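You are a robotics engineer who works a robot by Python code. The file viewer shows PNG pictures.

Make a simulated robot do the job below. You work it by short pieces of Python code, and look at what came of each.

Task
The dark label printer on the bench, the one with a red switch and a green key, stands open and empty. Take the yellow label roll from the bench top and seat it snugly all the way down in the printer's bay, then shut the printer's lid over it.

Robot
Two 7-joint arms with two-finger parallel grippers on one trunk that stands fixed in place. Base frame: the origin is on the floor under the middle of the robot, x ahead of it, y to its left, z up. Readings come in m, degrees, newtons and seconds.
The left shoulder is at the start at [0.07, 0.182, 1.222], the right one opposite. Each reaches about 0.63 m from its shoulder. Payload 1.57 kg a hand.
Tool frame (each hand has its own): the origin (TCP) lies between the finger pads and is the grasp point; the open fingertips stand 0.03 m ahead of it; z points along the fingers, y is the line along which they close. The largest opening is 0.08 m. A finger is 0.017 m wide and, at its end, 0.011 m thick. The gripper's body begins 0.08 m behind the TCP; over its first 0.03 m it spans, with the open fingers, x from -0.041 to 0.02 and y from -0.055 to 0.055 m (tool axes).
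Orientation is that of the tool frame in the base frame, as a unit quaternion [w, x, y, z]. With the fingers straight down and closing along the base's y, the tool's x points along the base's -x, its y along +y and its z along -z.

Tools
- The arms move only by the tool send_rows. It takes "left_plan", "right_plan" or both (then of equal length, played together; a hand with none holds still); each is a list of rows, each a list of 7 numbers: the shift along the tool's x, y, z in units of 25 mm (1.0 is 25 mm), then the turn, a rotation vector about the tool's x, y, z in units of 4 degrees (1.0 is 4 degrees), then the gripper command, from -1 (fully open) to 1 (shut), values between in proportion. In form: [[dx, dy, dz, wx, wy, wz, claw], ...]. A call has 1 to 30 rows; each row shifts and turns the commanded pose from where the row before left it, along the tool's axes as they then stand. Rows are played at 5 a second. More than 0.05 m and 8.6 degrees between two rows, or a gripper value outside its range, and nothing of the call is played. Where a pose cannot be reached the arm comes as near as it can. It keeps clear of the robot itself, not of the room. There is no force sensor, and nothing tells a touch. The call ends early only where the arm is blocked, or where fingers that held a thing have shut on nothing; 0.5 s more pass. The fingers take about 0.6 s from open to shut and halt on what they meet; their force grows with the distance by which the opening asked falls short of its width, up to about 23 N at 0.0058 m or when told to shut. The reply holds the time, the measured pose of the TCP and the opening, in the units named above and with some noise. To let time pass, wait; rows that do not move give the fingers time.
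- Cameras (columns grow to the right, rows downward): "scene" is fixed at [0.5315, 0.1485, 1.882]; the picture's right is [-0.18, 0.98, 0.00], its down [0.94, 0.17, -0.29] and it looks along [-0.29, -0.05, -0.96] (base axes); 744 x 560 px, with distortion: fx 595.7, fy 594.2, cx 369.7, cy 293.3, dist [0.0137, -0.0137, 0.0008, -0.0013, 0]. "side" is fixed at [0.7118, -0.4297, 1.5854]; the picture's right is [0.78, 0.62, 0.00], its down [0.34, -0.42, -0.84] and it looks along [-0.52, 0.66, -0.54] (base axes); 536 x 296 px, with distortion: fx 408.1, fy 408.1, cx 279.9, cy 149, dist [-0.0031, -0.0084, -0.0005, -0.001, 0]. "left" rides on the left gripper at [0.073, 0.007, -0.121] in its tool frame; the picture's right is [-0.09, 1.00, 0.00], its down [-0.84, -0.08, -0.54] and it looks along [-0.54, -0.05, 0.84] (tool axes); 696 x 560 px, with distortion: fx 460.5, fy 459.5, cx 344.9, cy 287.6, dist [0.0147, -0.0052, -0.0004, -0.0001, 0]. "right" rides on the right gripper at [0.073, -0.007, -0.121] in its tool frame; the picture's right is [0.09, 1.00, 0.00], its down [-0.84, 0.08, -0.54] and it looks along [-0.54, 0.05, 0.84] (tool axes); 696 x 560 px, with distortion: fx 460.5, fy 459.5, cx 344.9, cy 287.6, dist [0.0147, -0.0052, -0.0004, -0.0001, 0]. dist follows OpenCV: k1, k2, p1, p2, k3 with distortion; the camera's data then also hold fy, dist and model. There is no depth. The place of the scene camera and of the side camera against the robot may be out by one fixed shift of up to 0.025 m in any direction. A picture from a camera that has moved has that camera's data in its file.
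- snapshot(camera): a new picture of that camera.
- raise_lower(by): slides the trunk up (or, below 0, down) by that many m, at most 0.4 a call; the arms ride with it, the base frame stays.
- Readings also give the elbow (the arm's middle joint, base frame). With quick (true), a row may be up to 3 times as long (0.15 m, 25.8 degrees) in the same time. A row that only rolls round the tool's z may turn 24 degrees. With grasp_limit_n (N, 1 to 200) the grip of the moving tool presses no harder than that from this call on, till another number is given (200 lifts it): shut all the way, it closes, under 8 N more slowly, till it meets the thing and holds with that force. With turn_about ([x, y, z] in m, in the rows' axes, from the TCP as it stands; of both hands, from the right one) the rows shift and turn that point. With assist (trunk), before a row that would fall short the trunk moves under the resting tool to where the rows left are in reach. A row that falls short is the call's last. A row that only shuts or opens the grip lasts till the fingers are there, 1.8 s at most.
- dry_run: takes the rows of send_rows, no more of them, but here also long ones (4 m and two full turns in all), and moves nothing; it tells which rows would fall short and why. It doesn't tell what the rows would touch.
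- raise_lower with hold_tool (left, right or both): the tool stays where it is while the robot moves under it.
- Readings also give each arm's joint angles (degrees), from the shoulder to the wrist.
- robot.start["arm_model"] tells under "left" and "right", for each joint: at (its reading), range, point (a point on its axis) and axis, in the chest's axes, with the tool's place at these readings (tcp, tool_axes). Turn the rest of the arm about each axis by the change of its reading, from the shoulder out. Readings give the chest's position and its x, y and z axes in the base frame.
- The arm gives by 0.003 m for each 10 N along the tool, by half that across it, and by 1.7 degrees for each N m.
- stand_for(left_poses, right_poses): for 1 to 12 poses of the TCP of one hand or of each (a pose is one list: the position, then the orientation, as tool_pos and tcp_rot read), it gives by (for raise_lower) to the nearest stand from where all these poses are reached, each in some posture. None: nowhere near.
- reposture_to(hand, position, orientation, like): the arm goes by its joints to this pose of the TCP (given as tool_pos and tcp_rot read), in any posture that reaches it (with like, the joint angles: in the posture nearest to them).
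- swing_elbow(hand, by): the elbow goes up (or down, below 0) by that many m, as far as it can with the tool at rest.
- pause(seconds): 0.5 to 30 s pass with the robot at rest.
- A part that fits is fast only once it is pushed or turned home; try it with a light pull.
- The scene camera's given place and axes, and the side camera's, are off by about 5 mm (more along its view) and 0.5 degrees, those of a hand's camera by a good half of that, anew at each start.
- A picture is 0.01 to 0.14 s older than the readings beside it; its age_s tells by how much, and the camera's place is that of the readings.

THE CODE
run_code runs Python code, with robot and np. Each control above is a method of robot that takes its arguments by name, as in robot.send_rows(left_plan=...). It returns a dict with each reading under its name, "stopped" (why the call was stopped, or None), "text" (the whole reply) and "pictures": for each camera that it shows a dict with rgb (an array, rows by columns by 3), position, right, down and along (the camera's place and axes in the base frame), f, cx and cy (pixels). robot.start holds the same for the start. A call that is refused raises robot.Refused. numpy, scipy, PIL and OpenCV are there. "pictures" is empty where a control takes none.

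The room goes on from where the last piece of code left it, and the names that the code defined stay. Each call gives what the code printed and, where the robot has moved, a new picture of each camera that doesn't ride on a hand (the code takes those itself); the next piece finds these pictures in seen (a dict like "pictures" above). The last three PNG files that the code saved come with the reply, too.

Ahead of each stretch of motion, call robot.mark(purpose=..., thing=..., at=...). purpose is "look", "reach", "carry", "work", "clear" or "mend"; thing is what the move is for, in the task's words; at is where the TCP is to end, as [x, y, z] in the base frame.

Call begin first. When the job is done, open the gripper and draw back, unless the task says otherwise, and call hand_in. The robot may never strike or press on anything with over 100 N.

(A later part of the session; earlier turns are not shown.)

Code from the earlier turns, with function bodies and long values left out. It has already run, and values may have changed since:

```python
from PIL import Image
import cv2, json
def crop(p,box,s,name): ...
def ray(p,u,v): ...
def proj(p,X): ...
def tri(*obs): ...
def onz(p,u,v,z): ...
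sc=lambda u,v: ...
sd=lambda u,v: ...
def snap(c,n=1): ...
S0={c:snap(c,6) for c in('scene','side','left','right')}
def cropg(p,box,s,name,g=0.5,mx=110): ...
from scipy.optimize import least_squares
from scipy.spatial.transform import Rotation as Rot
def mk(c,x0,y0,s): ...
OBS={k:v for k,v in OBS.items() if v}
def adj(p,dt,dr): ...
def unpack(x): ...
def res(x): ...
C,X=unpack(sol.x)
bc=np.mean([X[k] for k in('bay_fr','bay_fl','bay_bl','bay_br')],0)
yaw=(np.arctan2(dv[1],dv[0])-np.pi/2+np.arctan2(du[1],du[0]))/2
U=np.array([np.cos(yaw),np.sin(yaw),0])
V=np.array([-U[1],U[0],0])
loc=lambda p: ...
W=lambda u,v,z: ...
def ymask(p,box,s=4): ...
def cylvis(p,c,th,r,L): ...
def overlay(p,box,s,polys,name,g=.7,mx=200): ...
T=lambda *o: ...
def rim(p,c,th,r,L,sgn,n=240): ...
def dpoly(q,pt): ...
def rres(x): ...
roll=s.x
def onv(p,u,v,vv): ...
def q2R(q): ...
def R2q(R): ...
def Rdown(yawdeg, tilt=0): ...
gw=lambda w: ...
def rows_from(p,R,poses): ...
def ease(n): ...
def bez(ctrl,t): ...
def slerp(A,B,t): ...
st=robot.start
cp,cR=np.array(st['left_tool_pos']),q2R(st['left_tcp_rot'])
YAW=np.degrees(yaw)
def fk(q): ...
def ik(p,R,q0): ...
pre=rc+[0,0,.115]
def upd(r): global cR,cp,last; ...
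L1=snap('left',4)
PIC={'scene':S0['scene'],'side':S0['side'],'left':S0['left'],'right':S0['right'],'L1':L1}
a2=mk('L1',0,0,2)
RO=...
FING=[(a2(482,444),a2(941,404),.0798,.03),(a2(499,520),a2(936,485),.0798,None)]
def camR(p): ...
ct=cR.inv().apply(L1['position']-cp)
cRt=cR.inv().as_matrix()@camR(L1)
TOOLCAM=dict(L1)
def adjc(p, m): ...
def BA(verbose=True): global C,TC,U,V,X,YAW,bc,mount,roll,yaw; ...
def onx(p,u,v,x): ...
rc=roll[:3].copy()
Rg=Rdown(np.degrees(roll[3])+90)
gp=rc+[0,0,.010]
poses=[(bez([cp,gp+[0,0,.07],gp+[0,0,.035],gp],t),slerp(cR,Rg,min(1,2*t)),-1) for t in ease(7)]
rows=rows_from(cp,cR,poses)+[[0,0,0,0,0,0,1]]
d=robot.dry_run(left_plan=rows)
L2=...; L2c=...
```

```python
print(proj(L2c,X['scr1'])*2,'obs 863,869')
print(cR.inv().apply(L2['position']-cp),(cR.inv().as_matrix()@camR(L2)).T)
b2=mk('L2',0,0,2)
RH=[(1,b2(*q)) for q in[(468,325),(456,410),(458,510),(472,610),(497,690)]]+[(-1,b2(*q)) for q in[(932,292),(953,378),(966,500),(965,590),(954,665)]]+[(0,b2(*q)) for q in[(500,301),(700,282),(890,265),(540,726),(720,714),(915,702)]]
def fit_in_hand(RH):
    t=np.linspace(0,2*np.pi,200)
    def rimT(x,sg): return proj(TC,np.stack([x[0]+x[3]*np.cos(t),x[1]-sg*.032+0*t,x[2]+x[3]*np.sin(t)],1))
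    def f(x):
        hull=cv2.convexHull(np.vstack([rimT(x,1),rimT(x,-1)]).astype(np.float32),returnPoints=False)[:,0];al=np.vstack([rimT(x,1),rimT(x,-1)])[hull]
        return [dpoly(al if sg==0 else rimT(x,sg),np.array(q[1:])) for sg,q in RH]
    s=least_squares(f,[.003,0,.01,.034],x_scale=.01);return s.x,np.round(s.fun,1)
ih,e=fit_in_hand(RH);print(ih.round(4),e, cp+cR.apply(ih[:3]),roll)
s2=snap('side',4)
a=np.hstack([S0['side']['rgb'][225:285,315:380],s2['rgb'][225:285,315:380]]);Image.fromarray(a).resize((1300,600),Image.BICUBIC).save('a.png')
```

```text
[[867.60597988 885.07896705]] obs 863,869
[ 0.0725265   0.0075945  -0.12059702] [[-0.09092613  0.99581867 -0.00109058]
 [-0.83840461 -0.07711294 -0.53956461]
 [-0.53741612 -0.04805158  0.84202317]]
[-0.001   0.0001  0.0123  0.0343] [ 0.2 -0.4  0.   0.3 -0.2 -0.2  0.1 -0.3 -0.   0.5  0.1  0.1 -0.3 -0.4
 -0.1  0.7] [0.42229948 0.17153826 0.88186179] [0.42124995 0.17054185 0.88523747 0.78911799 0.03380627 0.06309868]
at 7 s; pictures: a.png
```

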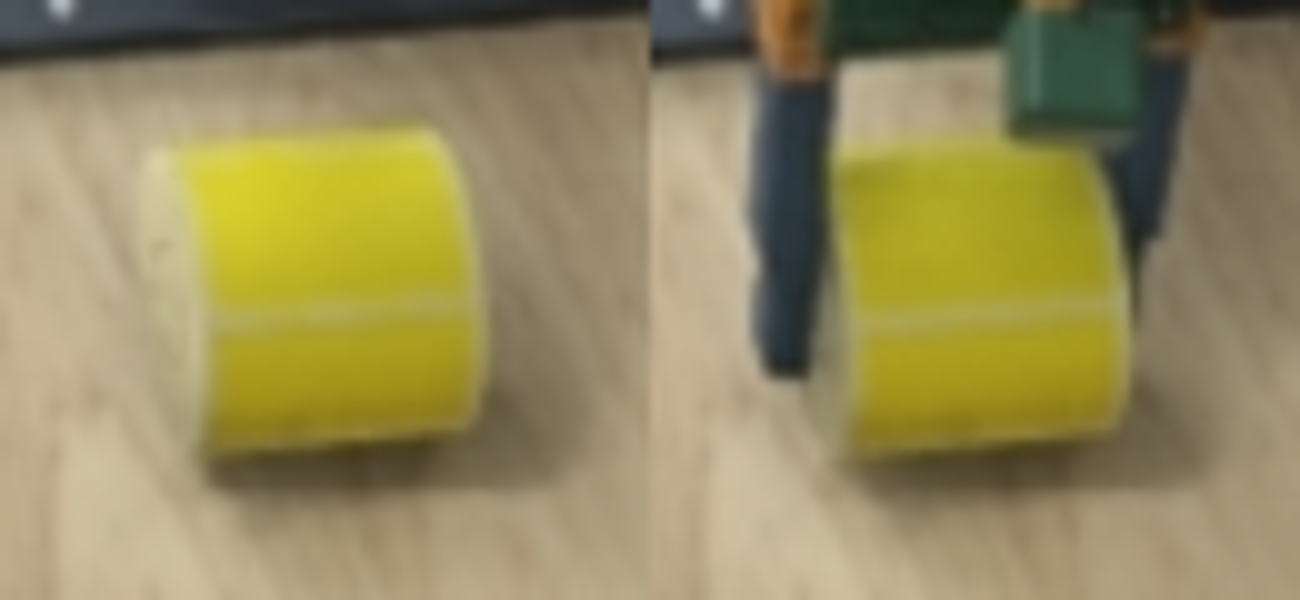

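```python
Rn=Rot.from_matrix(np.array([[-0.0917,0.9958,0.0],[-0.8368,-0.0771,-0.5420],[-0.5397,-0.0497,0.8404]]).T).as_matrix()
TOOLCAM.update(position=np.array([.073,.007,-.121]),right=Rn[:,0],down=Rn[:,1],along=Rn[:,2])
def pose_from(p):
    R=Rot.from_matrix(camR(p)@Rn.T);return np.array(p['position'])-R.apply(TOOLCAM['position']),R
print(pose_from(L1)[0],pre,pose_from(L2)[0],gp,pose_from(S0['left'])[0])
PIC['L2']=L2;OBS['scr1'].append(b2(863,869));RO+=[a for a in RH if a[0]==0]
BA(False)
ih,e=fit_in_hand(RH);print(ih.round(4))
cp,cR=pose_from(L2)
Rp=Rdown(YAW);over=W(0,0,.072)
ctrl=[cp,cp+[0,0,.10],cp+[0,0,.17],W(-.03,-.09,.095),W(0,0,.10),over]
poses=[]
for t in ease(19):
    s=np.clip((t-.08)/.87,0,1);s=.5*s+.5*s*s*(3-2*s)
    poses.append((bez(ctrl,t),slerp(cR,Rp,s),1))
# even out the turn so that no row is too long
n=len(poses);ss=np.clip((np.arange(1,n+1)-3)/(n-4),0,1);ss=.5*ss+.5*ss*ss*(3-2*ss)
poses=[(p,slerp(cR,Rp,s),1) for (p,_,_),s in zip(poses,ss)]
rows=rows_from(cp,cR,poses)
for (p,R,g),w in zip(poses,rows):print(loc(p).round(3),np.round(np.linalg.norm(w[:3])*25),np.round(np.linalg.norm(w[3:6])*4,1))
print(robot.dry_run(left_plan=rows)['text'])
```

```text
[0.42004472 0.17428251 1.00185922] [0.42178146 0.17401221 1.00067382] [0.42242086 0.17031873 0.89358248] [0.42124995 0.17054185 0.89523747] [0.17089896 0.21913059 1.16615799]
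cost 32.66443646648898 232 max 2.508611156034091 
 [ 0.0011 -0.0051  0.001 ] 
 [[-0.0002  0.0012 -0.0017  0.0105  0.0006 -0.0004]
 [ 0.0003 -0.0017  0.0018  0.0005 -0.001  -0.0007]
 [-0.0042  0.0001  0.0006  0.0009  0.      0.0003]
 [-0.0021 -0.001   0.0014  0.0015 -0.0036 -0.004 ]] 
fing [[ 0.0085  0.0282]
 [-0.0068  0.0278]] 
roll [0.4228 0.1701 0.8818 0.7886 0.0343 0.0638] 45.18588139929083 
bay [0.3381 0.3607 0.9519] 44.84093933728497
sd [0.0007 0.0006 0.0018 0.0006 0.0007 0.002 ]
[0.0015 0.     0.0126 0.0343]
[-0.074 -0.194 -0.054] 4.0 0.0
[-0.074 -0.194 -0.043] 11.0 0.0
[-0.074 -0.194 -0.026] 17.0 0.0
[-0.074 -0.193 -0.006] 21.0 3.6
[-0.073 -0.19   0.016] 22.0 4.6
[-0.07  -0.184  0.038] 23.0 5.5
[-0.066 -0.173  0.057] 22.0 6.2
[-0.059 -0.158  0.072] 23.0 6.8
[-0.051 -0.137  0.083] 25.0 7.2
[-0.042 -0.113  0.09 ] 27.0 7.4
[-0.032 -0.087  0.093] 28.0 7.5
[-0.022 -0.062  0.093] 27.0 7.4
[-0.014 -0.04   0.092] 24.0 7.2
[-0.008 -0.022  0.088] 19.0 6.8
[-0.004 -0.011  0.084] 13.0 6.2
[-0.001 -0.004  0.08 ] 8.0 5.5
[-0.    -0.001  0.076] 5.0 4.6
[-0.    -0.     0.073] 3.0 3.6
[0.    0.    0.072] 1.0 0.0
every row is in reach
at 7 s; pictures: scene, side
```

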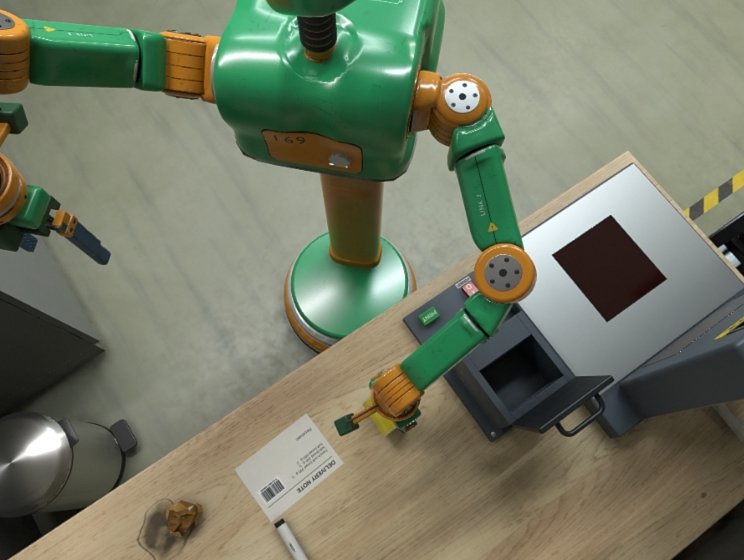

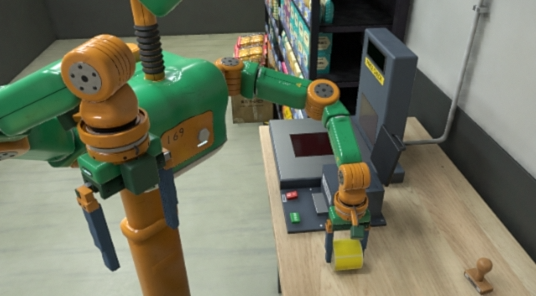

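```python
robot.mark(purpose='carry',thing='yellow label roll',at=[float(v) for v in W(0,0,-.037)])
r=robot.send_rows(left_plan=rows);upd(r);print(r['text'],over)
L3=snap('left',4);L3c=adjc(L3,mount);print(loc(cp),loc(pose_from(L3)[0]),np.degrees((pose_from(L3)[1]*Rp.inv()).as_rotvec()))
overlay(L3c,(0,0,696,560),2,[proj(L3c,np.array([X[k] for k in('bay_fr','bay_fl','bay_bl','bay_br')])),proj(L3c,np.array([X[k] for k in('scr1','tray_r','tray_l','scr2','top_fl','top_fr')]))],'a.png',.7,220)
```

```text
clock: 11.3
left_tool_pos: [0.3368, 0.3623, 1.0258]
left_tcp_rot: [-0.001, -0.384, 0.924, 0.0]
left_width: 0.0638
left_joint angles: [100.5, 78.8, -99.1, 93.9, -87.9, 91.0, -120.0]
left_elbow: [0.1319, 0.3928, 1.2295]
right_tool_pos: [0.3472, -0.2507, 1.2354]
right_tcp_rot: [0.0, -0.001, 1.0, -0.001]
right_width: 0.0801
right_joint angles: [142.1, 45.4, -111.8, 75.0, -59.5, 115.2, -150.5]
right_elbow: [0.1831, -0.3247, 1.3487]
left joints allow a turn about the tool's z of: [50.0, -290.0]
trunk travel left (down, up): [-0.859, 0.081]
chest position: [0.0031, 0.0021, 1.2217]
chest axes: [[1.0, 0.0, -0.0024], [0.0, 1.0, -0.0009], [0.0024, 0.0009, 1.0]] [0.33814289 0.36065678 1.02385749]
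[0.0002065  0.00211208 0.07394251] [-0.00042443  0.00221805  0.0725618 ] [-0.08133279  0.1162826   0.09151734]
at 11 s; pictures: scene, side, a.png
```

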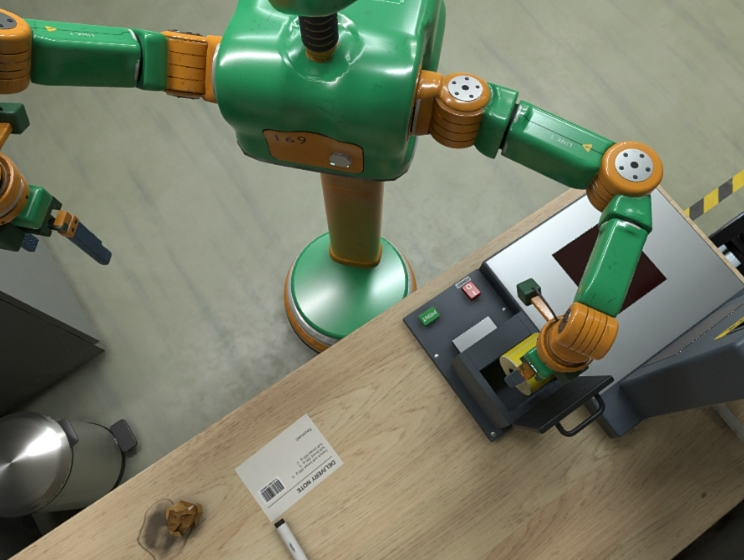

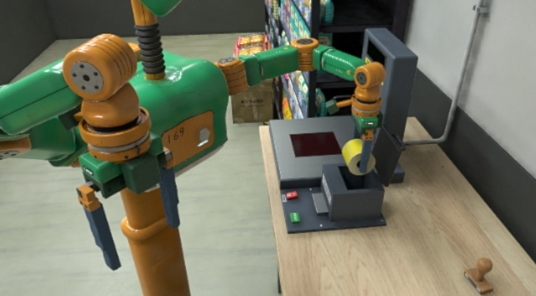

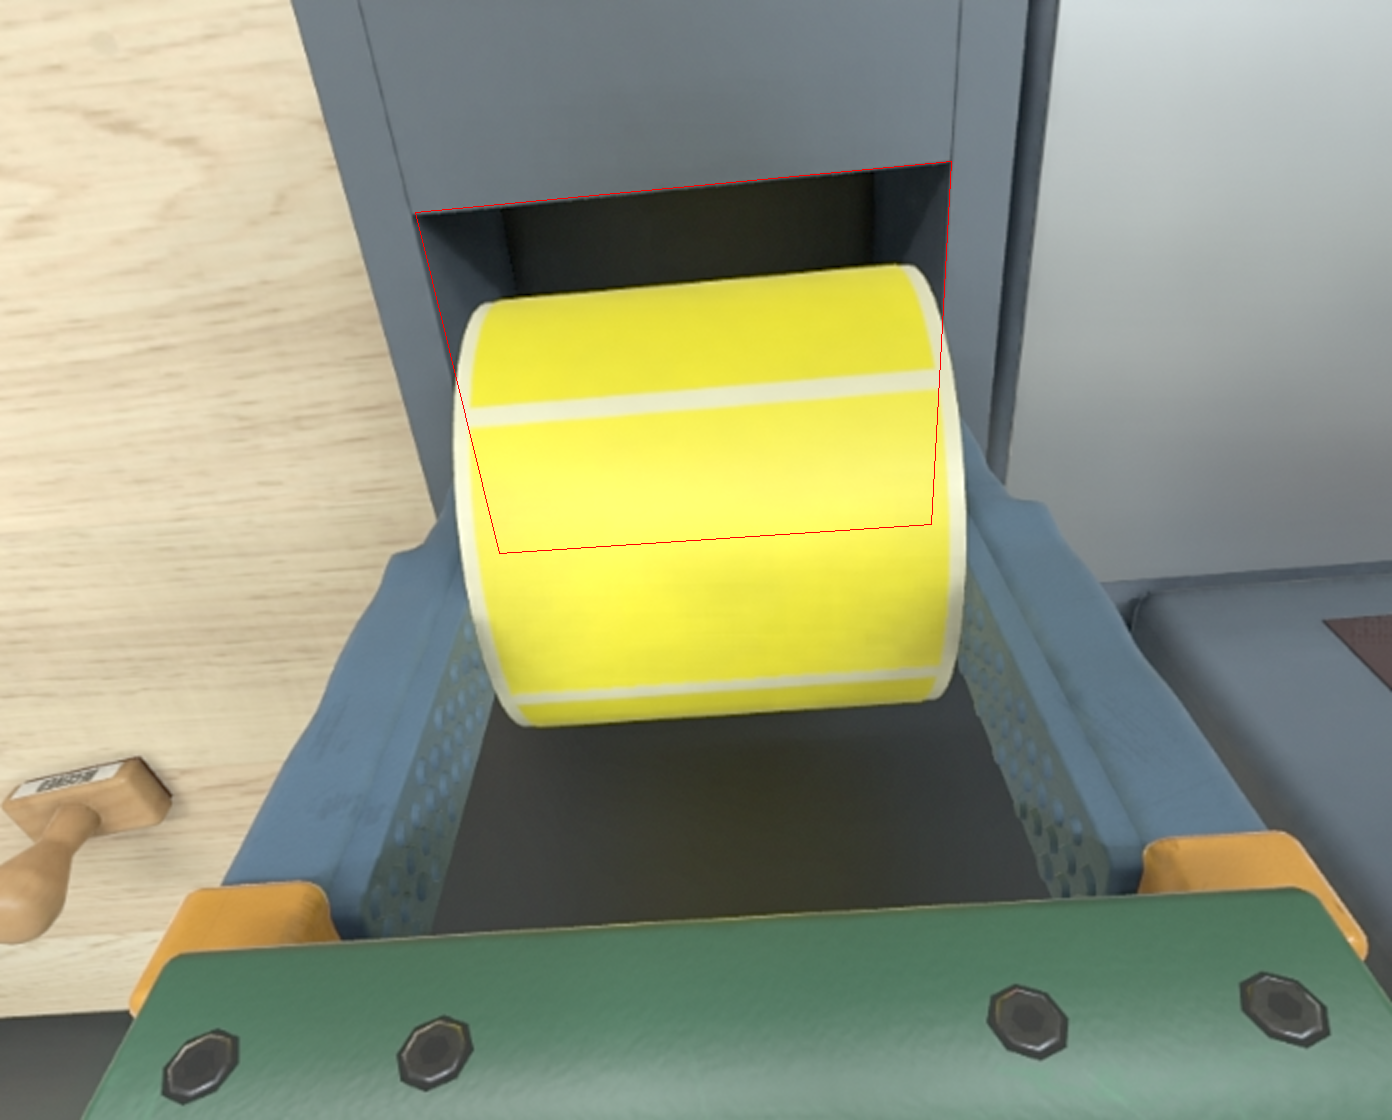

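```python
c2=mk('L3',0,0,2)
PIC['L3']=L3;OBS['bay_fr'].append(c2(415,214));OBS['bay_fl'].append(c2(951,162))
BA(False);ih,e=fit_in_hand(RH);print(ih.round(4))
for q,v in[((503,210),-.0522),((514,295),-.0522),((874,175),.0522),((873,265),.0522)]:
    _,a,b=c2(*q);print(loc(onv(C['L3'],a,b,v)).round(4))
# hand pose as seen from the picture
Rv=Rot.from_matrix(camR(C['L3'])@camR(TC).T);pv=C['L3']['position']-Rv.apply(TC['position']);print(loc(pv),loc(cp),loc(pv+Rv.apply(ih[:3])))
cropg(L3,(190,60,500,200),4,'a.png',.6,90)
```

```text
cost 32.737267534420425 242 max 2.4988792234159627 
 [ 0.0013 -0.0054  0.0013] 
 [[-0.0002  0.0012 -0.0016  0.0106  0.0007 -0.0005]
 [ 0.0003 -0.0018  0.0018  0.0004 -0.001  -0.0007]
 [-0.0042 -0.      0.0005  0.0006 -0.      0.0005]
 [-0.0021 -0.001   0.0014  0.0015 -0.0037 -0.0039]] 
fing [[ 0.0087  0.0282]
 [-0.0066  0.0278]] 
roll [0.4229 0.17   0.8817 0.7884 0.0343 0.0639] 45.17061565246986 
bay [0.3382 0.3607 0.9518] 44.845073768170295
sd [0.0005 0.0005 0.0017 0.0005 0.0006 0.0018]
[0.0017 0.     0.0126 0.0343]
[-0.0251 -0.0522 -0.0809]
[-0.0033 -0.0522 -0.0736]
[-0.0241  0.0522 -0.0849]
[ 0.0004  0.0522 -0.084 ]
[-0.00052816  0.00228014  0.0726042 ] [0.00013976 0.00215299 0.07399711] [-0.00223149  0.00230648  0.06002527]
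at 11 s; pictures: a.png
```

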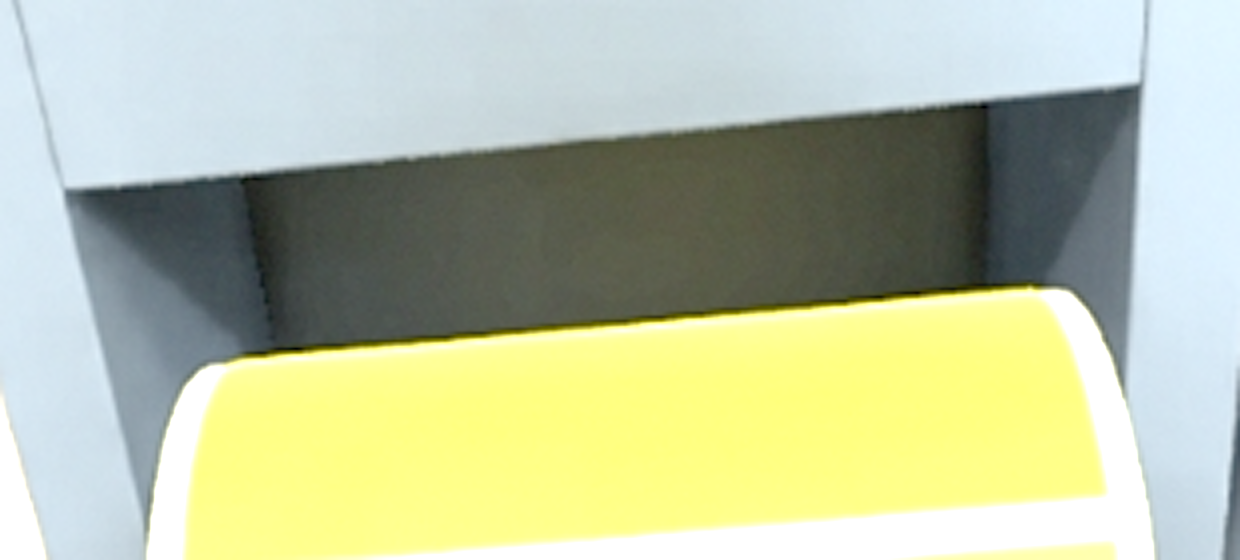

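```python
cp=(pv*2+cp)/3;cR=Rv;Rp=Rdown(YAW)
seat=W(.001,0,-.0415)
ts=[.06,.18,.35,.53,.69,.81,.89,.94,.97,.99,1]
poses=[]
for t in ts:
    s=min(1,t/.18);p=cp+(seat-cp)*np.array([s,s,t]);poses.append((p,slerp(cR,Rp,s),1))
rows=rows_from(cp,cR,poses);d=robot.dry_run(left_plan=rows)['text'];print(d)
if d.startswith('every'):
    robot.mark(purpose='carry',thing='yellow label roll',at=[float(v) for v in seat])
    r=robot.send_rows(left_plan=rows);upd(r);print(r['text'])
    L4=snap('left',4);L4c=adjc(L4,mount);print(loc(cp),loc(pose_from(L4)[0]),np.degrees((pose_from(L4)[1]*Rp.inv()).as_rotvec()))
    overlay(L4c,(0,0,696,560),2,[proj(L4c,np.array([X[k] for k in('bay_fr','bay_fl','bay_bl','bay_br')]))],'a.png',.7,220)
```

```text
every row is in reach
clock: 13.7
left_tool_pos: [0.34, 0.3612, 0.9152]
left_tcp_rot: [0.003, -0.378, 0.926, 0.0]
left_width: 0.0638
left_joint angles: [87.6, 72.6, -112.9, 86.9, -89.5, 64.6, -121.1]
left_elbow: [0.1537, 0.3863, 1.2089]
right_tool_pos: [0.3463, -0.2533, 1.2358]
right_tcp_rot: [0.0, -0.001, 1.0, 0.0]
right_width: 0.0801
right_joint angles: [142.0, 45.1, -111.8, 74.4, -59.5, 115.4, -150.8]
right_elbow: [0.182, -0.3234, 1.3503]
left joints allow a turn about the tool's z of: [50.0, -290.0]
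trunk travel left (down, up): [-0.859, 0.081]
chest position: [0.0015, -0.0007, 1.2216]
chest axes: [[1.0, 0.0001, -0.001], [-0.0001, 1.0, 0.0006], [0.001, -0.0006, 1.0]]
[ 0.0016329  -0.00088354 -0.03660289] [ 0.00061969 -0.00010439 -0.03641819] [ 0.04659262 -0.34747799 -0.37677931]
at 14 s; pictures: scene, side, a.png
```

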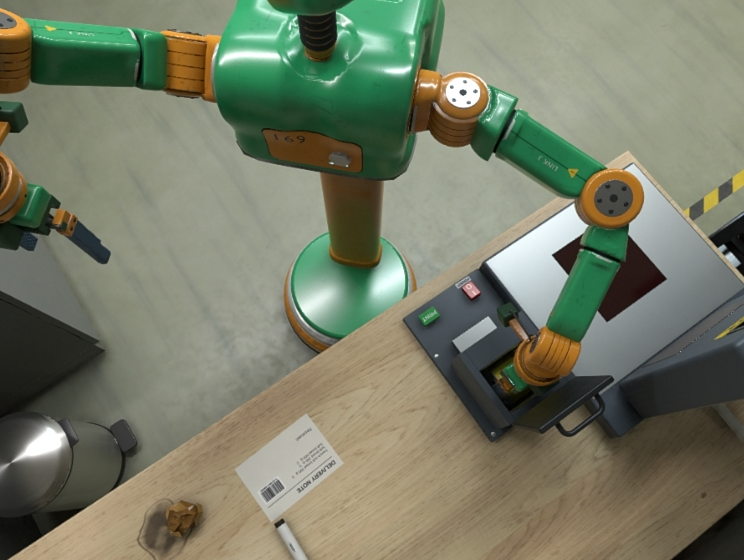

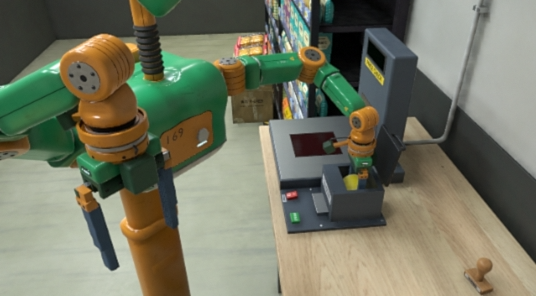

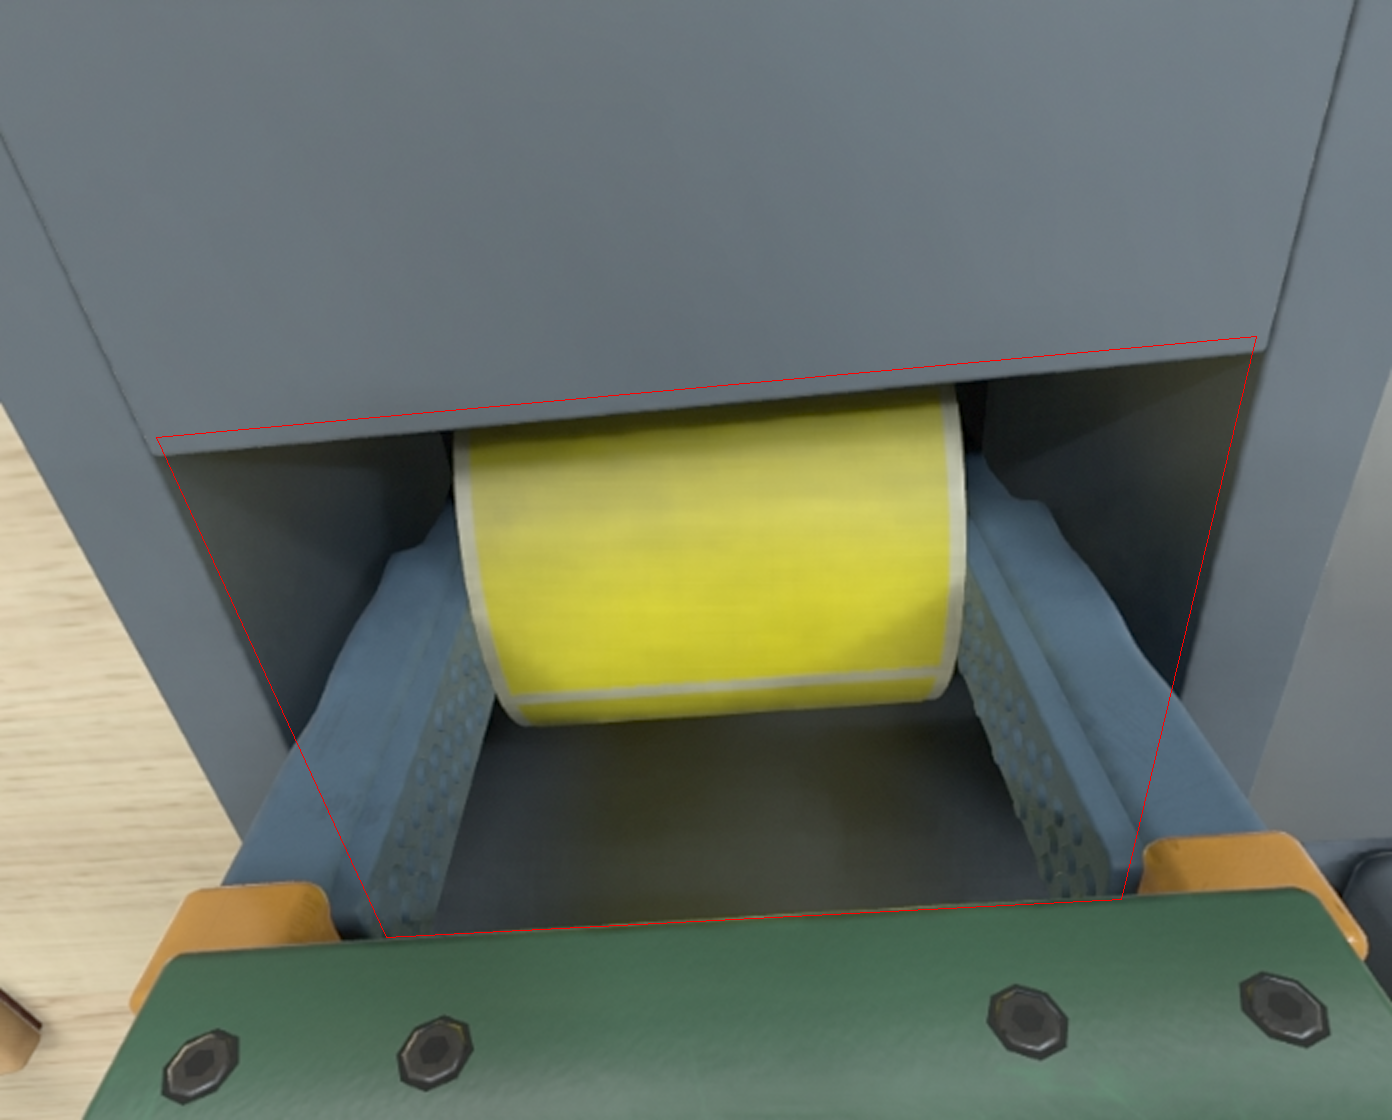

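```python
d2=mk('L4',0,0,2)
PIC['L4']=L4;OBS['bay_fr'].append(d2(156,457));OBS['bay_fl'].append(d2(1265,350))
BA(True);ih,e=fit_in_hand(RH);print(ih.round(4))
Rv=Rot.from_matrix(camR(C['L4'])@camR(TC).T);pv=C['L4']['position']-Rv.apply(TC['position']);print(loc(pv),loc(cp),'roll centre',loc(pv+Rv.apply(ih[:3])))
for q,v in[((441,434),-.0522),((987,383),.0522)]:
    _,a,b=d2(*q);print(loc(onv(C['L4'],a,b,v)).round(4))
e4=mk('L3',190,60,4)
for q,v in[((241,180),-.0522),((272,345),-.0522),((988,106),.0522),((987,285),.0522)]:
    _,a,b=e4(*q);print(loc(onv(C['L3'],a,b,v)).round(4))
cropg(L4,(200,170,520,280),4,'a.png',.6,60)
cropg(S0['scene'],(530,365,625,445),14,'b.png',.7,140)
cropg(S0['side'],(370,118,415,195),16,'c.png',.8,150)
```

```text
cost 37.411621479156516 252 max 4.344705459968201 
 [ 0.0015 -0.0051  0.0014] 
 [[-0.0001  0.0009 -0.0016  0.0109  0.001  -0.0004]
 [ 0.0003 -0.0015  0.0017  0.0009 -0.0006 -0.0006]
 [-0.0044 -0.0006  0.0003 -0.0018  0.001   0.0014]
 [-0.0018 -0.0008  0.0013  0.0012 -0.0031 -0.0036]] 
fing [[ 0.0089  0.0282]
 [-0.0064  0.0277]] 
roll [0.4229 0.1702 0.8825 0.7875 0.0342 0.0638] 45.1232548857027 
bay [0.3383 0.3608 0.9527] 44.864977528446445
sd [0.0004 0.0004 0.0016 0.0005 0.0005 0.0018]
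bay_fr [-0.04   -0.0528  0.0001]
bay_fl [-0.0402  0.0525 -0.    ]
bay_bl [ 0.0408  0.0526 -0.    ]
bay_br [ 0.0394 -0.0523  0.    ]
top_fr [-0.0791 -0.0642 -0.0002]
top_fl [-0.0794  0.0648 -0.0001]
top_br [ 0.0518 -0.0644 -0.0001]
scr1 [-0.1046 -0.0748 -0.092 ]
scr2 [-0.105   0.0748 -0.092 ]
scr3 [ 0.0551 -0.075  -0.0919]
green [-0.1696 -0.0448 -0.0814]
tray_r [-0.11   -0.0399 -0.0793]
tray_l [-0.1101  0.0395 -0.0788]
plate_fr [-0.1924 -0.084  -0.0955]
note1 [-0.1503 -0.3145 -0.1068]
note2 [-0.0476 -0.3078 -0.1036]
lid_r [ 0.0717 -0.0634  0.1153]
lid_l [0.0715 0.0644 0.1129]
lidb_r [ 0.0497 -0.0626  0.0138]
lidb_l [0.0527 0.0641 0.0115]
win_fr [-0.1328  0.1955 -0.0595]
win_br [ 0.0153  0.1946 -0.0569]
[ 0.0019 -0.      0.0126  0.0343]
[-3.83038532e-05 -3.14112748e-04 -3.79233590e-02] [ 0.00151351 -0.00091592 -0.03750722] roll centre [-0.00192519 -0.0003876  -0.05050152]
[-0.0051 -0.0522 -0.0815]
[-0.0043  0.0522 -0.0833]
[-0.0254 -0.0522 -0.0786]
[-0.0028 -0.0522 -0.0779]
[-0.0243  0.0522 -0.0854]
[-0.0003  0.0522 -0.0836]
at 14 s; pictures: a.png, b.png, c.png
```

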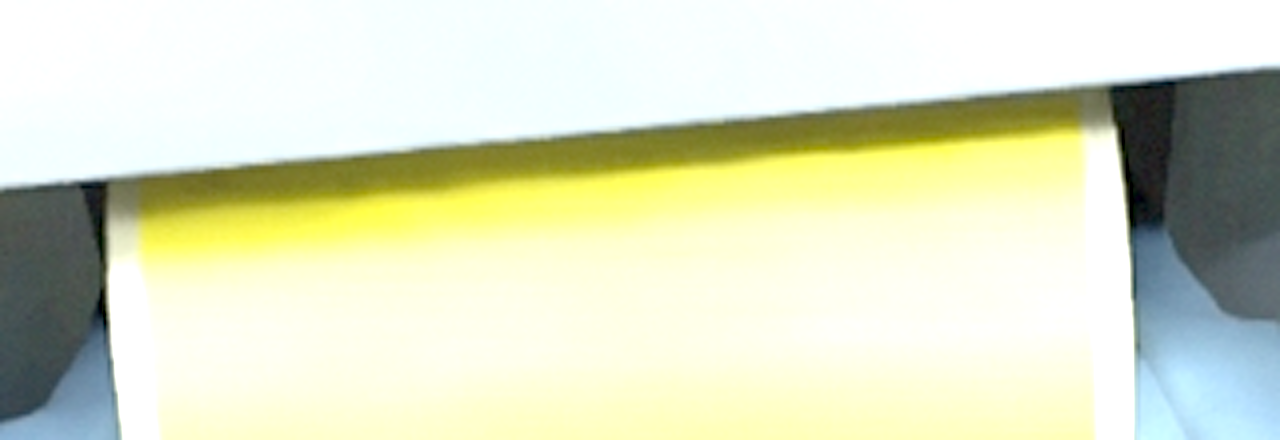

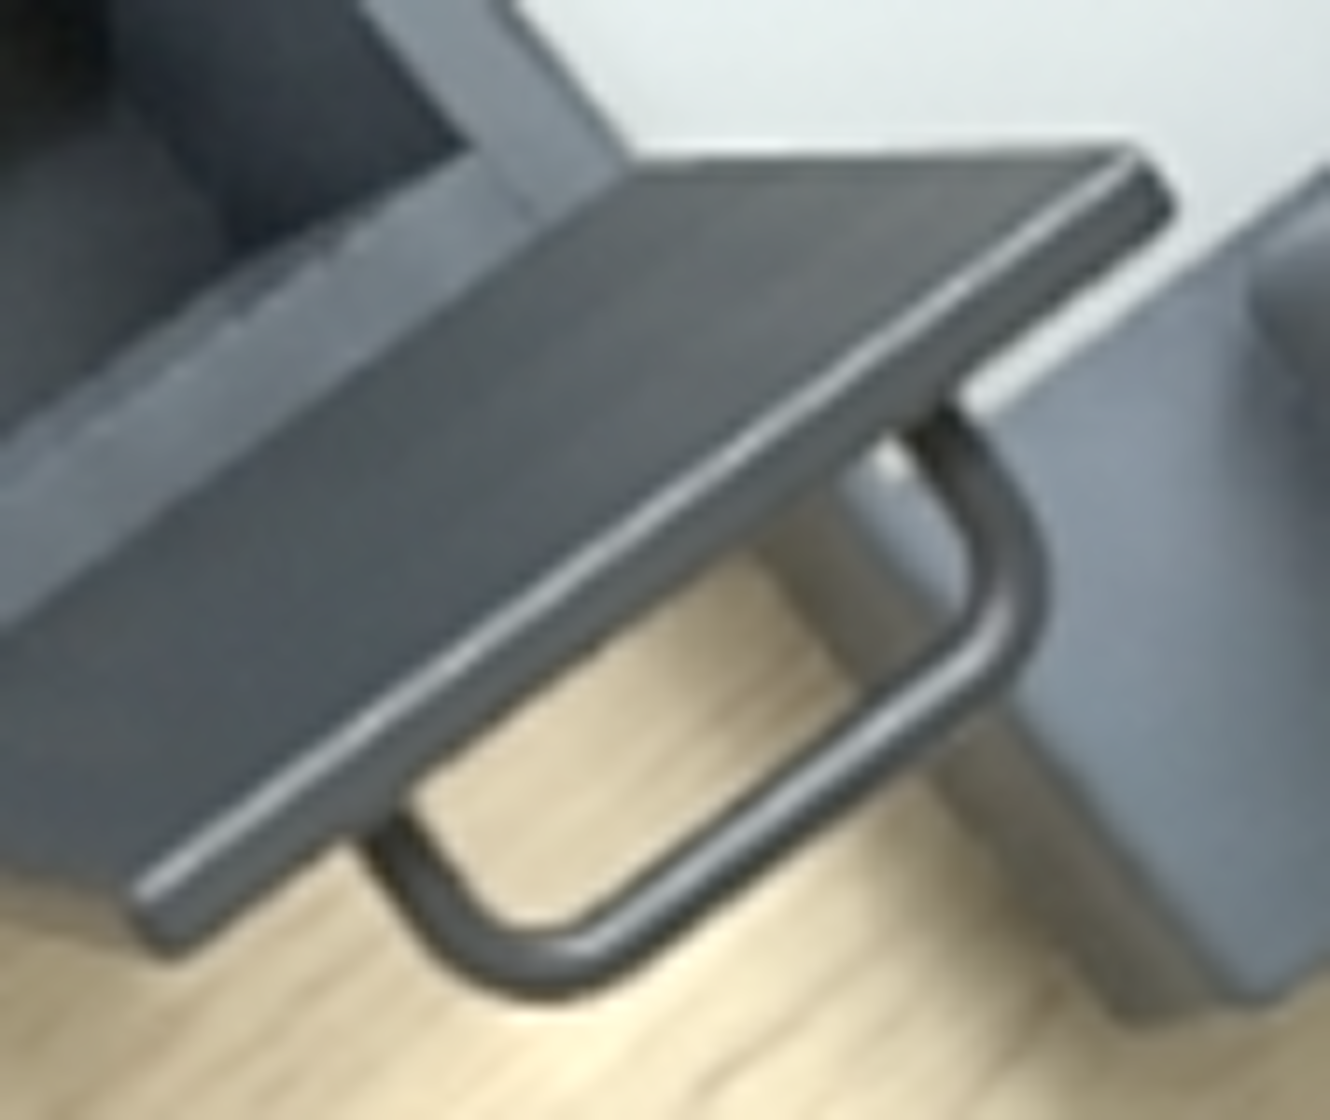

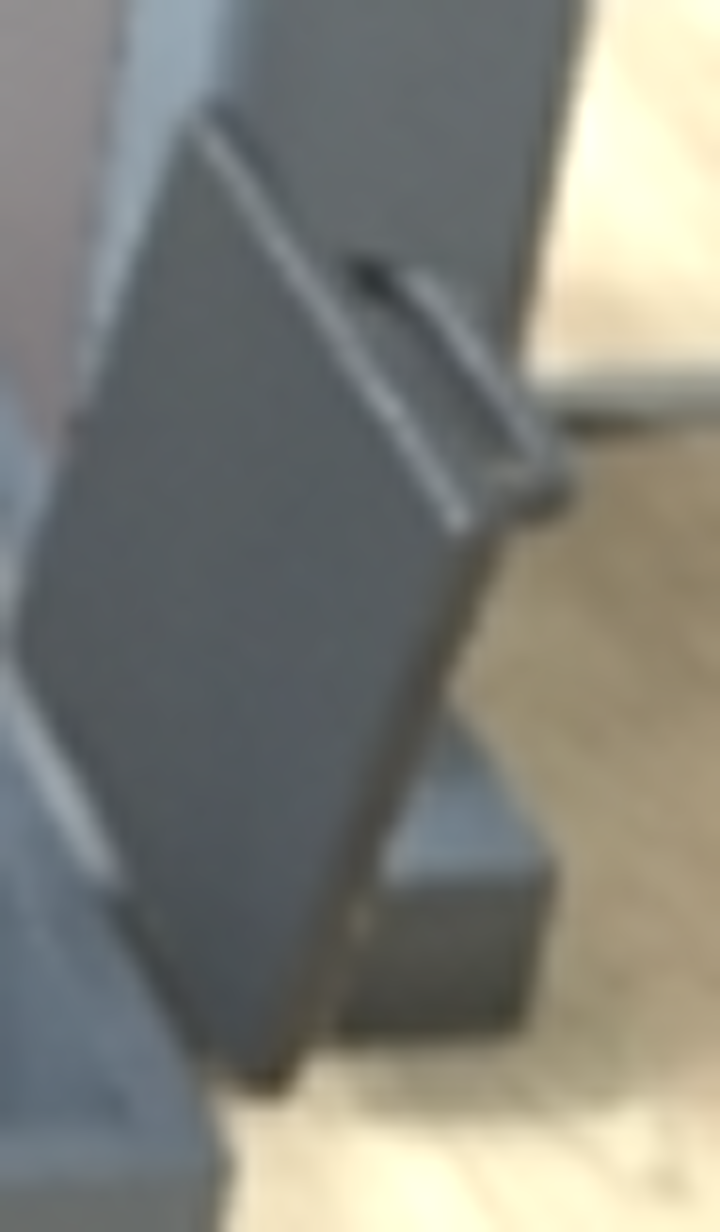

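```python
s14=mk('scene',530,365,14);d16=mk('side',370,118,16)
for nm,q,z in[('lid in r',(125,898),.114),('lid in l',(1128,143),.114),('lid out r',(172,970),.1125),('lid out l',(1182,208),.1125),('lid out m',(650,612),.1125),('bar',(780,820),.099),('bar in',(750,785),.099),('bar out',(810,852),.099),('leg r',(400,850),.102),('leg l',(960,470),.102)]:
    _,a,b=s14(*q);print(nm,loc(onz(C['scene'],a,b,bc[2]+z)).round(4))
print(loc(T(s14(520,960),d16(540,490))[0]),loc(T(s14(172,970),d16(505,532))[0]))
for q in[(205,1075),(285,1100)]:
    _,a,b=d16(*q);print(loc(onv(C['side'],a,b,-.064)).round(4))
```

```text
lid in r [ 0.0706 -0.064   0.114 ]
lid in l [0.0701 0.0639 0.114 ]
lid out r [ 0.0786 -0.0641  0.1125]
lid out l [0.0781 0.0647 0.1125]
lid out m [ 0.0786 -0.0042  0.1125]
bar [ 0.1027 -0.002   0.099 ]
bar in [ 0.0985 -0.0023  0.099 ]
bar out [ 0.1067 -0.0016  0.099 ]
leg r [ 0.0835 -0.0356  0.102 ]
leg l [0.0865 0.0338 0.102 ]
[ 0.09771673 -0.03167673  0.10001003] [ 0.07753488 -0.06438599  0.11491611]
[ 0.0451 -0.064   0.0173]
[ 0.0588 -0.064   0.0113]
at 14 s; pictures: none, as the robot has not moved
```

```python
cp,cR=pv,Rv
bar=W(.1027,-.001,.099);TILT=8
Rh=Rdown(YAW+90,TILT);dh=Rh.apply([0,0,1])
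hg=bar-.0195*dh;hpre=hg-.038*dh
Rp=Rdown(YAW);g1=gw(.0695);g2=gw(.016)
p1=[(cp,cR,g1)]+[(W(0,-.0002,z),slerp(cR,Rp,s),g1) for z,s in[(-.032,.3),(-.016,.6),(.008,1),(.034,1),(.056,1)]]
top=p1[-1][0]
n=15;tt=np.arange(1,n+1)/n;ss=np.clip(np.arange(1,n+1)/(n-1),0,1);ss=.5*ss+.5*ss*ss*(3-2*ss)
def leg2(top,R0):
    ctrl=[top,W(0,0,.13),W(.0,0,.19),hpre-.035*dh,hpre]
    return [(bez(ctrl,1-(1-t)**1.4),slerp(R0,Rh,s),g1+(g2-g1)*min(1,t*1.5)) for t,s in zip(tt,ss)]
p2=leg2(top,Rp)
rows=rows_from(cp,cR,p1+p2);rows[0][:6]=[0]*6
for (p,R,g),w in zip(p1+p2,rows):print(loc(p).round(3),loc(p+R.apply([0,0,.03])).round(3),np.round(np.linalg.norm(w[:3])*25),np.round(np.linalg.norm(w[3:6])*4,1),round(g,2))
print(robot.dry_run(left_plan=rows+rows_from(hpre,Rh,[(hg,Rh,g2)]))['text'])
```

```text
[-0.    -0.    -0.038] [ 0.    -0.    -0.068] 0.0 0.0 -0.74
[-0.    -0.    -0.032] [ 0.    -0.    -0.062] 6.0 0.2 -0.74
[-0.    -0.    -0.016] [ 0.    -0.    -0.046] 16.0 0.2 -0.74
[-0.    -0.     0.008] [-0.    -0.    -0.022] 24.0 0.2 -0.74
[-0.    -0.     0.034] [-0.    -0.     0.004] 26.0 0.0 -0.74
[-0.    -0.     0.056] [-0.    -0.     0.026] 22.0 0.0 -0.74
[ 0.    -0.     0.082] [ 0.    -0.     0.052] 26.0 3.9 -0.6
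[ 0.002 -0.     0.106] [ 0.002 -0.     0.076] 24.0 5.1 -0.47
[ 0.006 -0.     0.126] [ 0.006 -0.001  0.096] 21.0 6.1 -0.34
[ 0.012 -0.     0.143] [ 0.013 -0.001  0.113] 18.0 6.8 -0.2
[ 0.02  -0.     0.156] [ 0.021 -0.001  0.126] 16.0 7.4 -0.07
[ 0.03  -0.     0.166] [ 0.032 -0.001  0.136] 14.0 7.8 0.07
[ 0.041 -0.     0.172] [ 0.043 -0.001  0.142] 13.0 8.0 0.2
[ 0.052 -0.001  0.176] [ 0.055 -0.001  0.146] 12.0 8.0 0.33
[ 0.063 -0.001  0.176] [ 0.066 -0.001  0.147] 11.0 7.8 0.47
[ 0.073 -0.001  0.175] [ 0.077 -0.001  0.145] 10.0 7.4 0.6
[ 0.082 -0.001  0.172] [ 0.085 -0.001  0.142] 9.0 6.8 0.6
[ 0.088 -0.001  0.168] [ 0.092 -0.001  0.138] 7.0 6.1 0.6
[ 0.092 -0.001  0.163] [ 0.096 -0.001  0.134] 6.0 5.1 0.6
[ 0.094 -0.001  0.159] [ 0.098 -0.001  0.129] 5.0 3.9 0.6
[ 0.095 -0.001  0.156] [ 0.099 -0.001  0.126] 3.0 0.0 0.6
every row is in reach
at 14 s; pictures: scene, side
```

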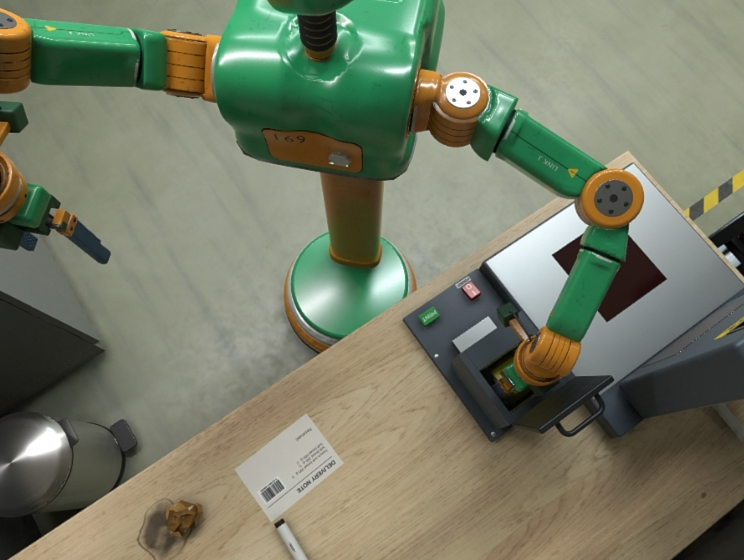

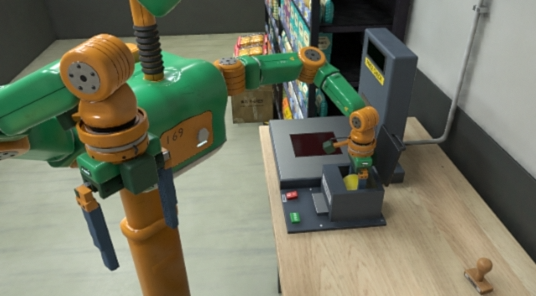

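```python
robot.mark(purpose='clear',thing='yellow label roll',at=[float(v) for v in top])
r=robot.send_rows(left_plan=rows[:len(p1)]);upd(r);print(r['text'])
L5=snap('left',4);L5c=adjc(L5,mount);print(loc(cp),loc(pose_from(L5)[0]))
rs_=W(-.002,0,-.0505)
overlay(L5c,(0,0,696,560),2,[proj(L5c,np.array([X[k] for k in('bay_fr','bay_fl','bay_bl','bay_br')])),rim(L5c,rs_,yaw+np.pi/2,.0343,.064,1),rim(L5c,rs_,yaw+np.pi/2,.0343,.064,-1)],'a.png',.7,220)
```

```text
clock: 15.8
left_tool_pos: [0.3394, 0.3606, 1.0048]
left_tcp_rot: [-0.001, -0.384, 0.923, 0.0]
left_width: 0.068
left_joint angles: [100.6, 77.8, -104.2, 93.1, -88.0, 86.1, -120.0]
left_elbow: [0.1378, 0.3908, 1.2275]
right_tool_pos: [0.3466, -0.2515, 1.235]
right_tcp_rot: [0.0, -0.001, 1.0, -0.001]
right_width: 0.0801
right_joint angles: [142.1, 45.1, -111.7, 74.5, -59.5, 115.5, -150.7]
right_elbow: [0.1806, -0.3233, 1.3493]
left joints allow a turn about the tool's z of: [50.0, -290.0]
trunk travel left (down, up): [-0.859, 0.081]
chest position: [0.0024, 0.001, 1.2216]
chest axes: [[1.0, 0.0, -0.0021], [0.0, 1.0, -0.0006], [0.0021, 0.0006, 1.0]]
[ 0.00066498 -0.00091792  0.05209278] [0.00079697 0.00014323 0.05217933]
at 16 s; pictures: scene, side, a.png
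```

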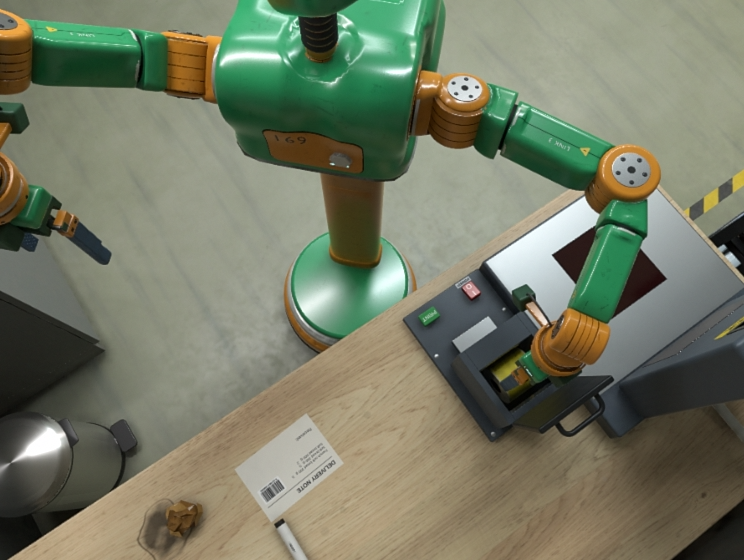

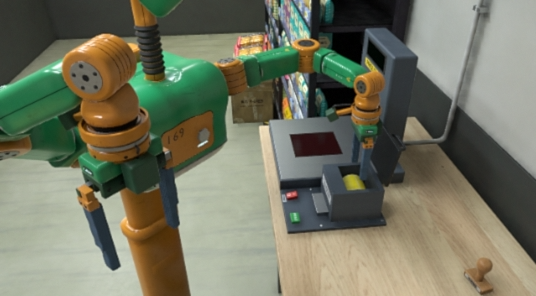

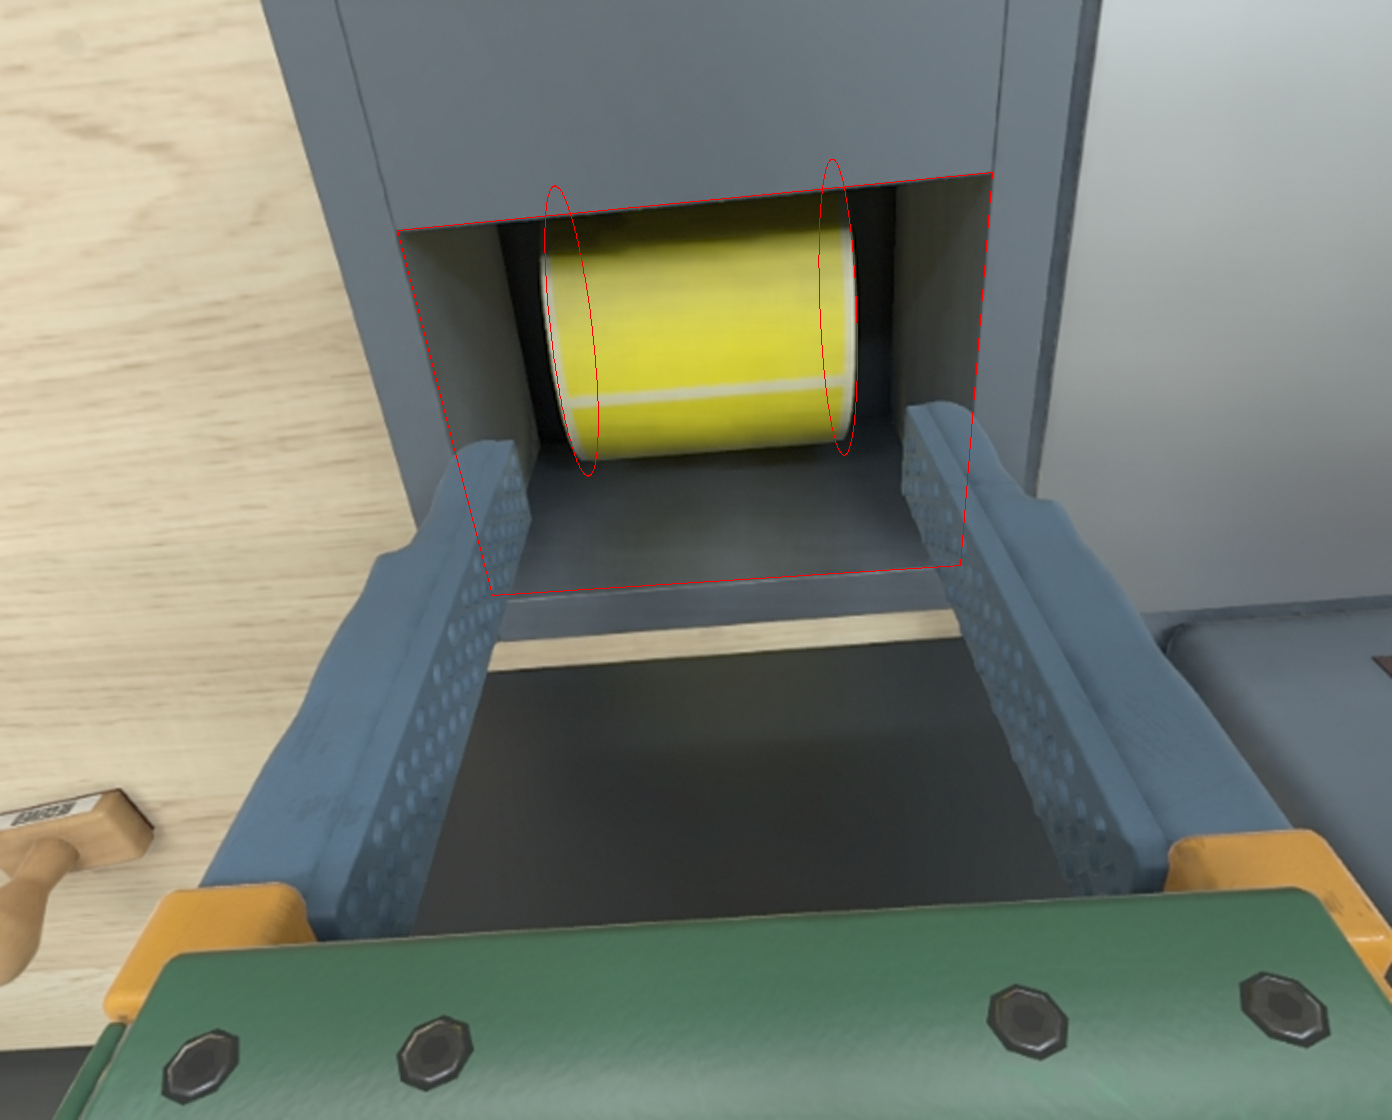

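```python
cp,cR=pose_from(L5)
p2=leg2(cp,cR);rows=rows_from(cp,cR,p2)
robot.mark(purpose='reach',thing="printer's lid",at=[float(v) for v in hg])
r=robot.send_rows(left_plan=rows);upd(r);print(r['text'])
L6=snap('left',4);L6c=adjc(L6,mount);print(loc(cp),loc(pose_from(L6)[0]),loc(hpre))
HP=lambda u,z:np.array([W(u,-.025,z),W(u,.025,z)])
overlay(L6c,(0,0,696,560),2,[proj(L6c,np.array([X[k] for k in('bay_fr','bay_fl','bay_bl','bay_br')])),proj(L6c,HP(.1027,.099)),proj(L6c,np.array([W(.0705,-.064,.114),W(.0705,.064,.114),W(.0785,.064,.1125),W(.0785,-.064,.1125)]))],'a.png',.7,220)
```

```text
clock: 19.3
left_tool_pos: [0.4078, 0.4293, 1.1071]
left_tcp_rot: [-0.063, 0.922, -0.381, 0.025]
left_width: 0.0157
left_joint angles: [111.1, 58.8, -98.5, 51.3, -92.3, 97.9, -53.8]
left_elbow: [0.1973, 0.3573, 1.2646]
right_tool_pos: [0.3466, -0.2513, 1.2351]
right_tcp_rot: [0.0, -0.001, 1.0, -0.001]
right_width: 0.0801
right_joint angles: [142.2, 45.4, -111.8, 75.0, -59.5, 115.3, -150.5]
right_elbow: [0.1813, -0.3233, 1.3509]
left joints allow a turn about the tool's z of: [110.0, -220.0]
trunk travel left (down, up): [-0.859, 0.081]
chest position: [0.0027, 0.001, 1.2233]
chest axes: [[1.0, 0.0, -0.0025], [0.0, 1.0, -0.0008], [0.0025, 0.0008, 1.0]]
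[ 0.09760855 -0.00047733  0.15439278] [ 0.09724463 -0.00095875  0.15653719] [ 0.09469755 -0.001       0.15594041]
at 19 s; pictures: scene, side, a.png
```

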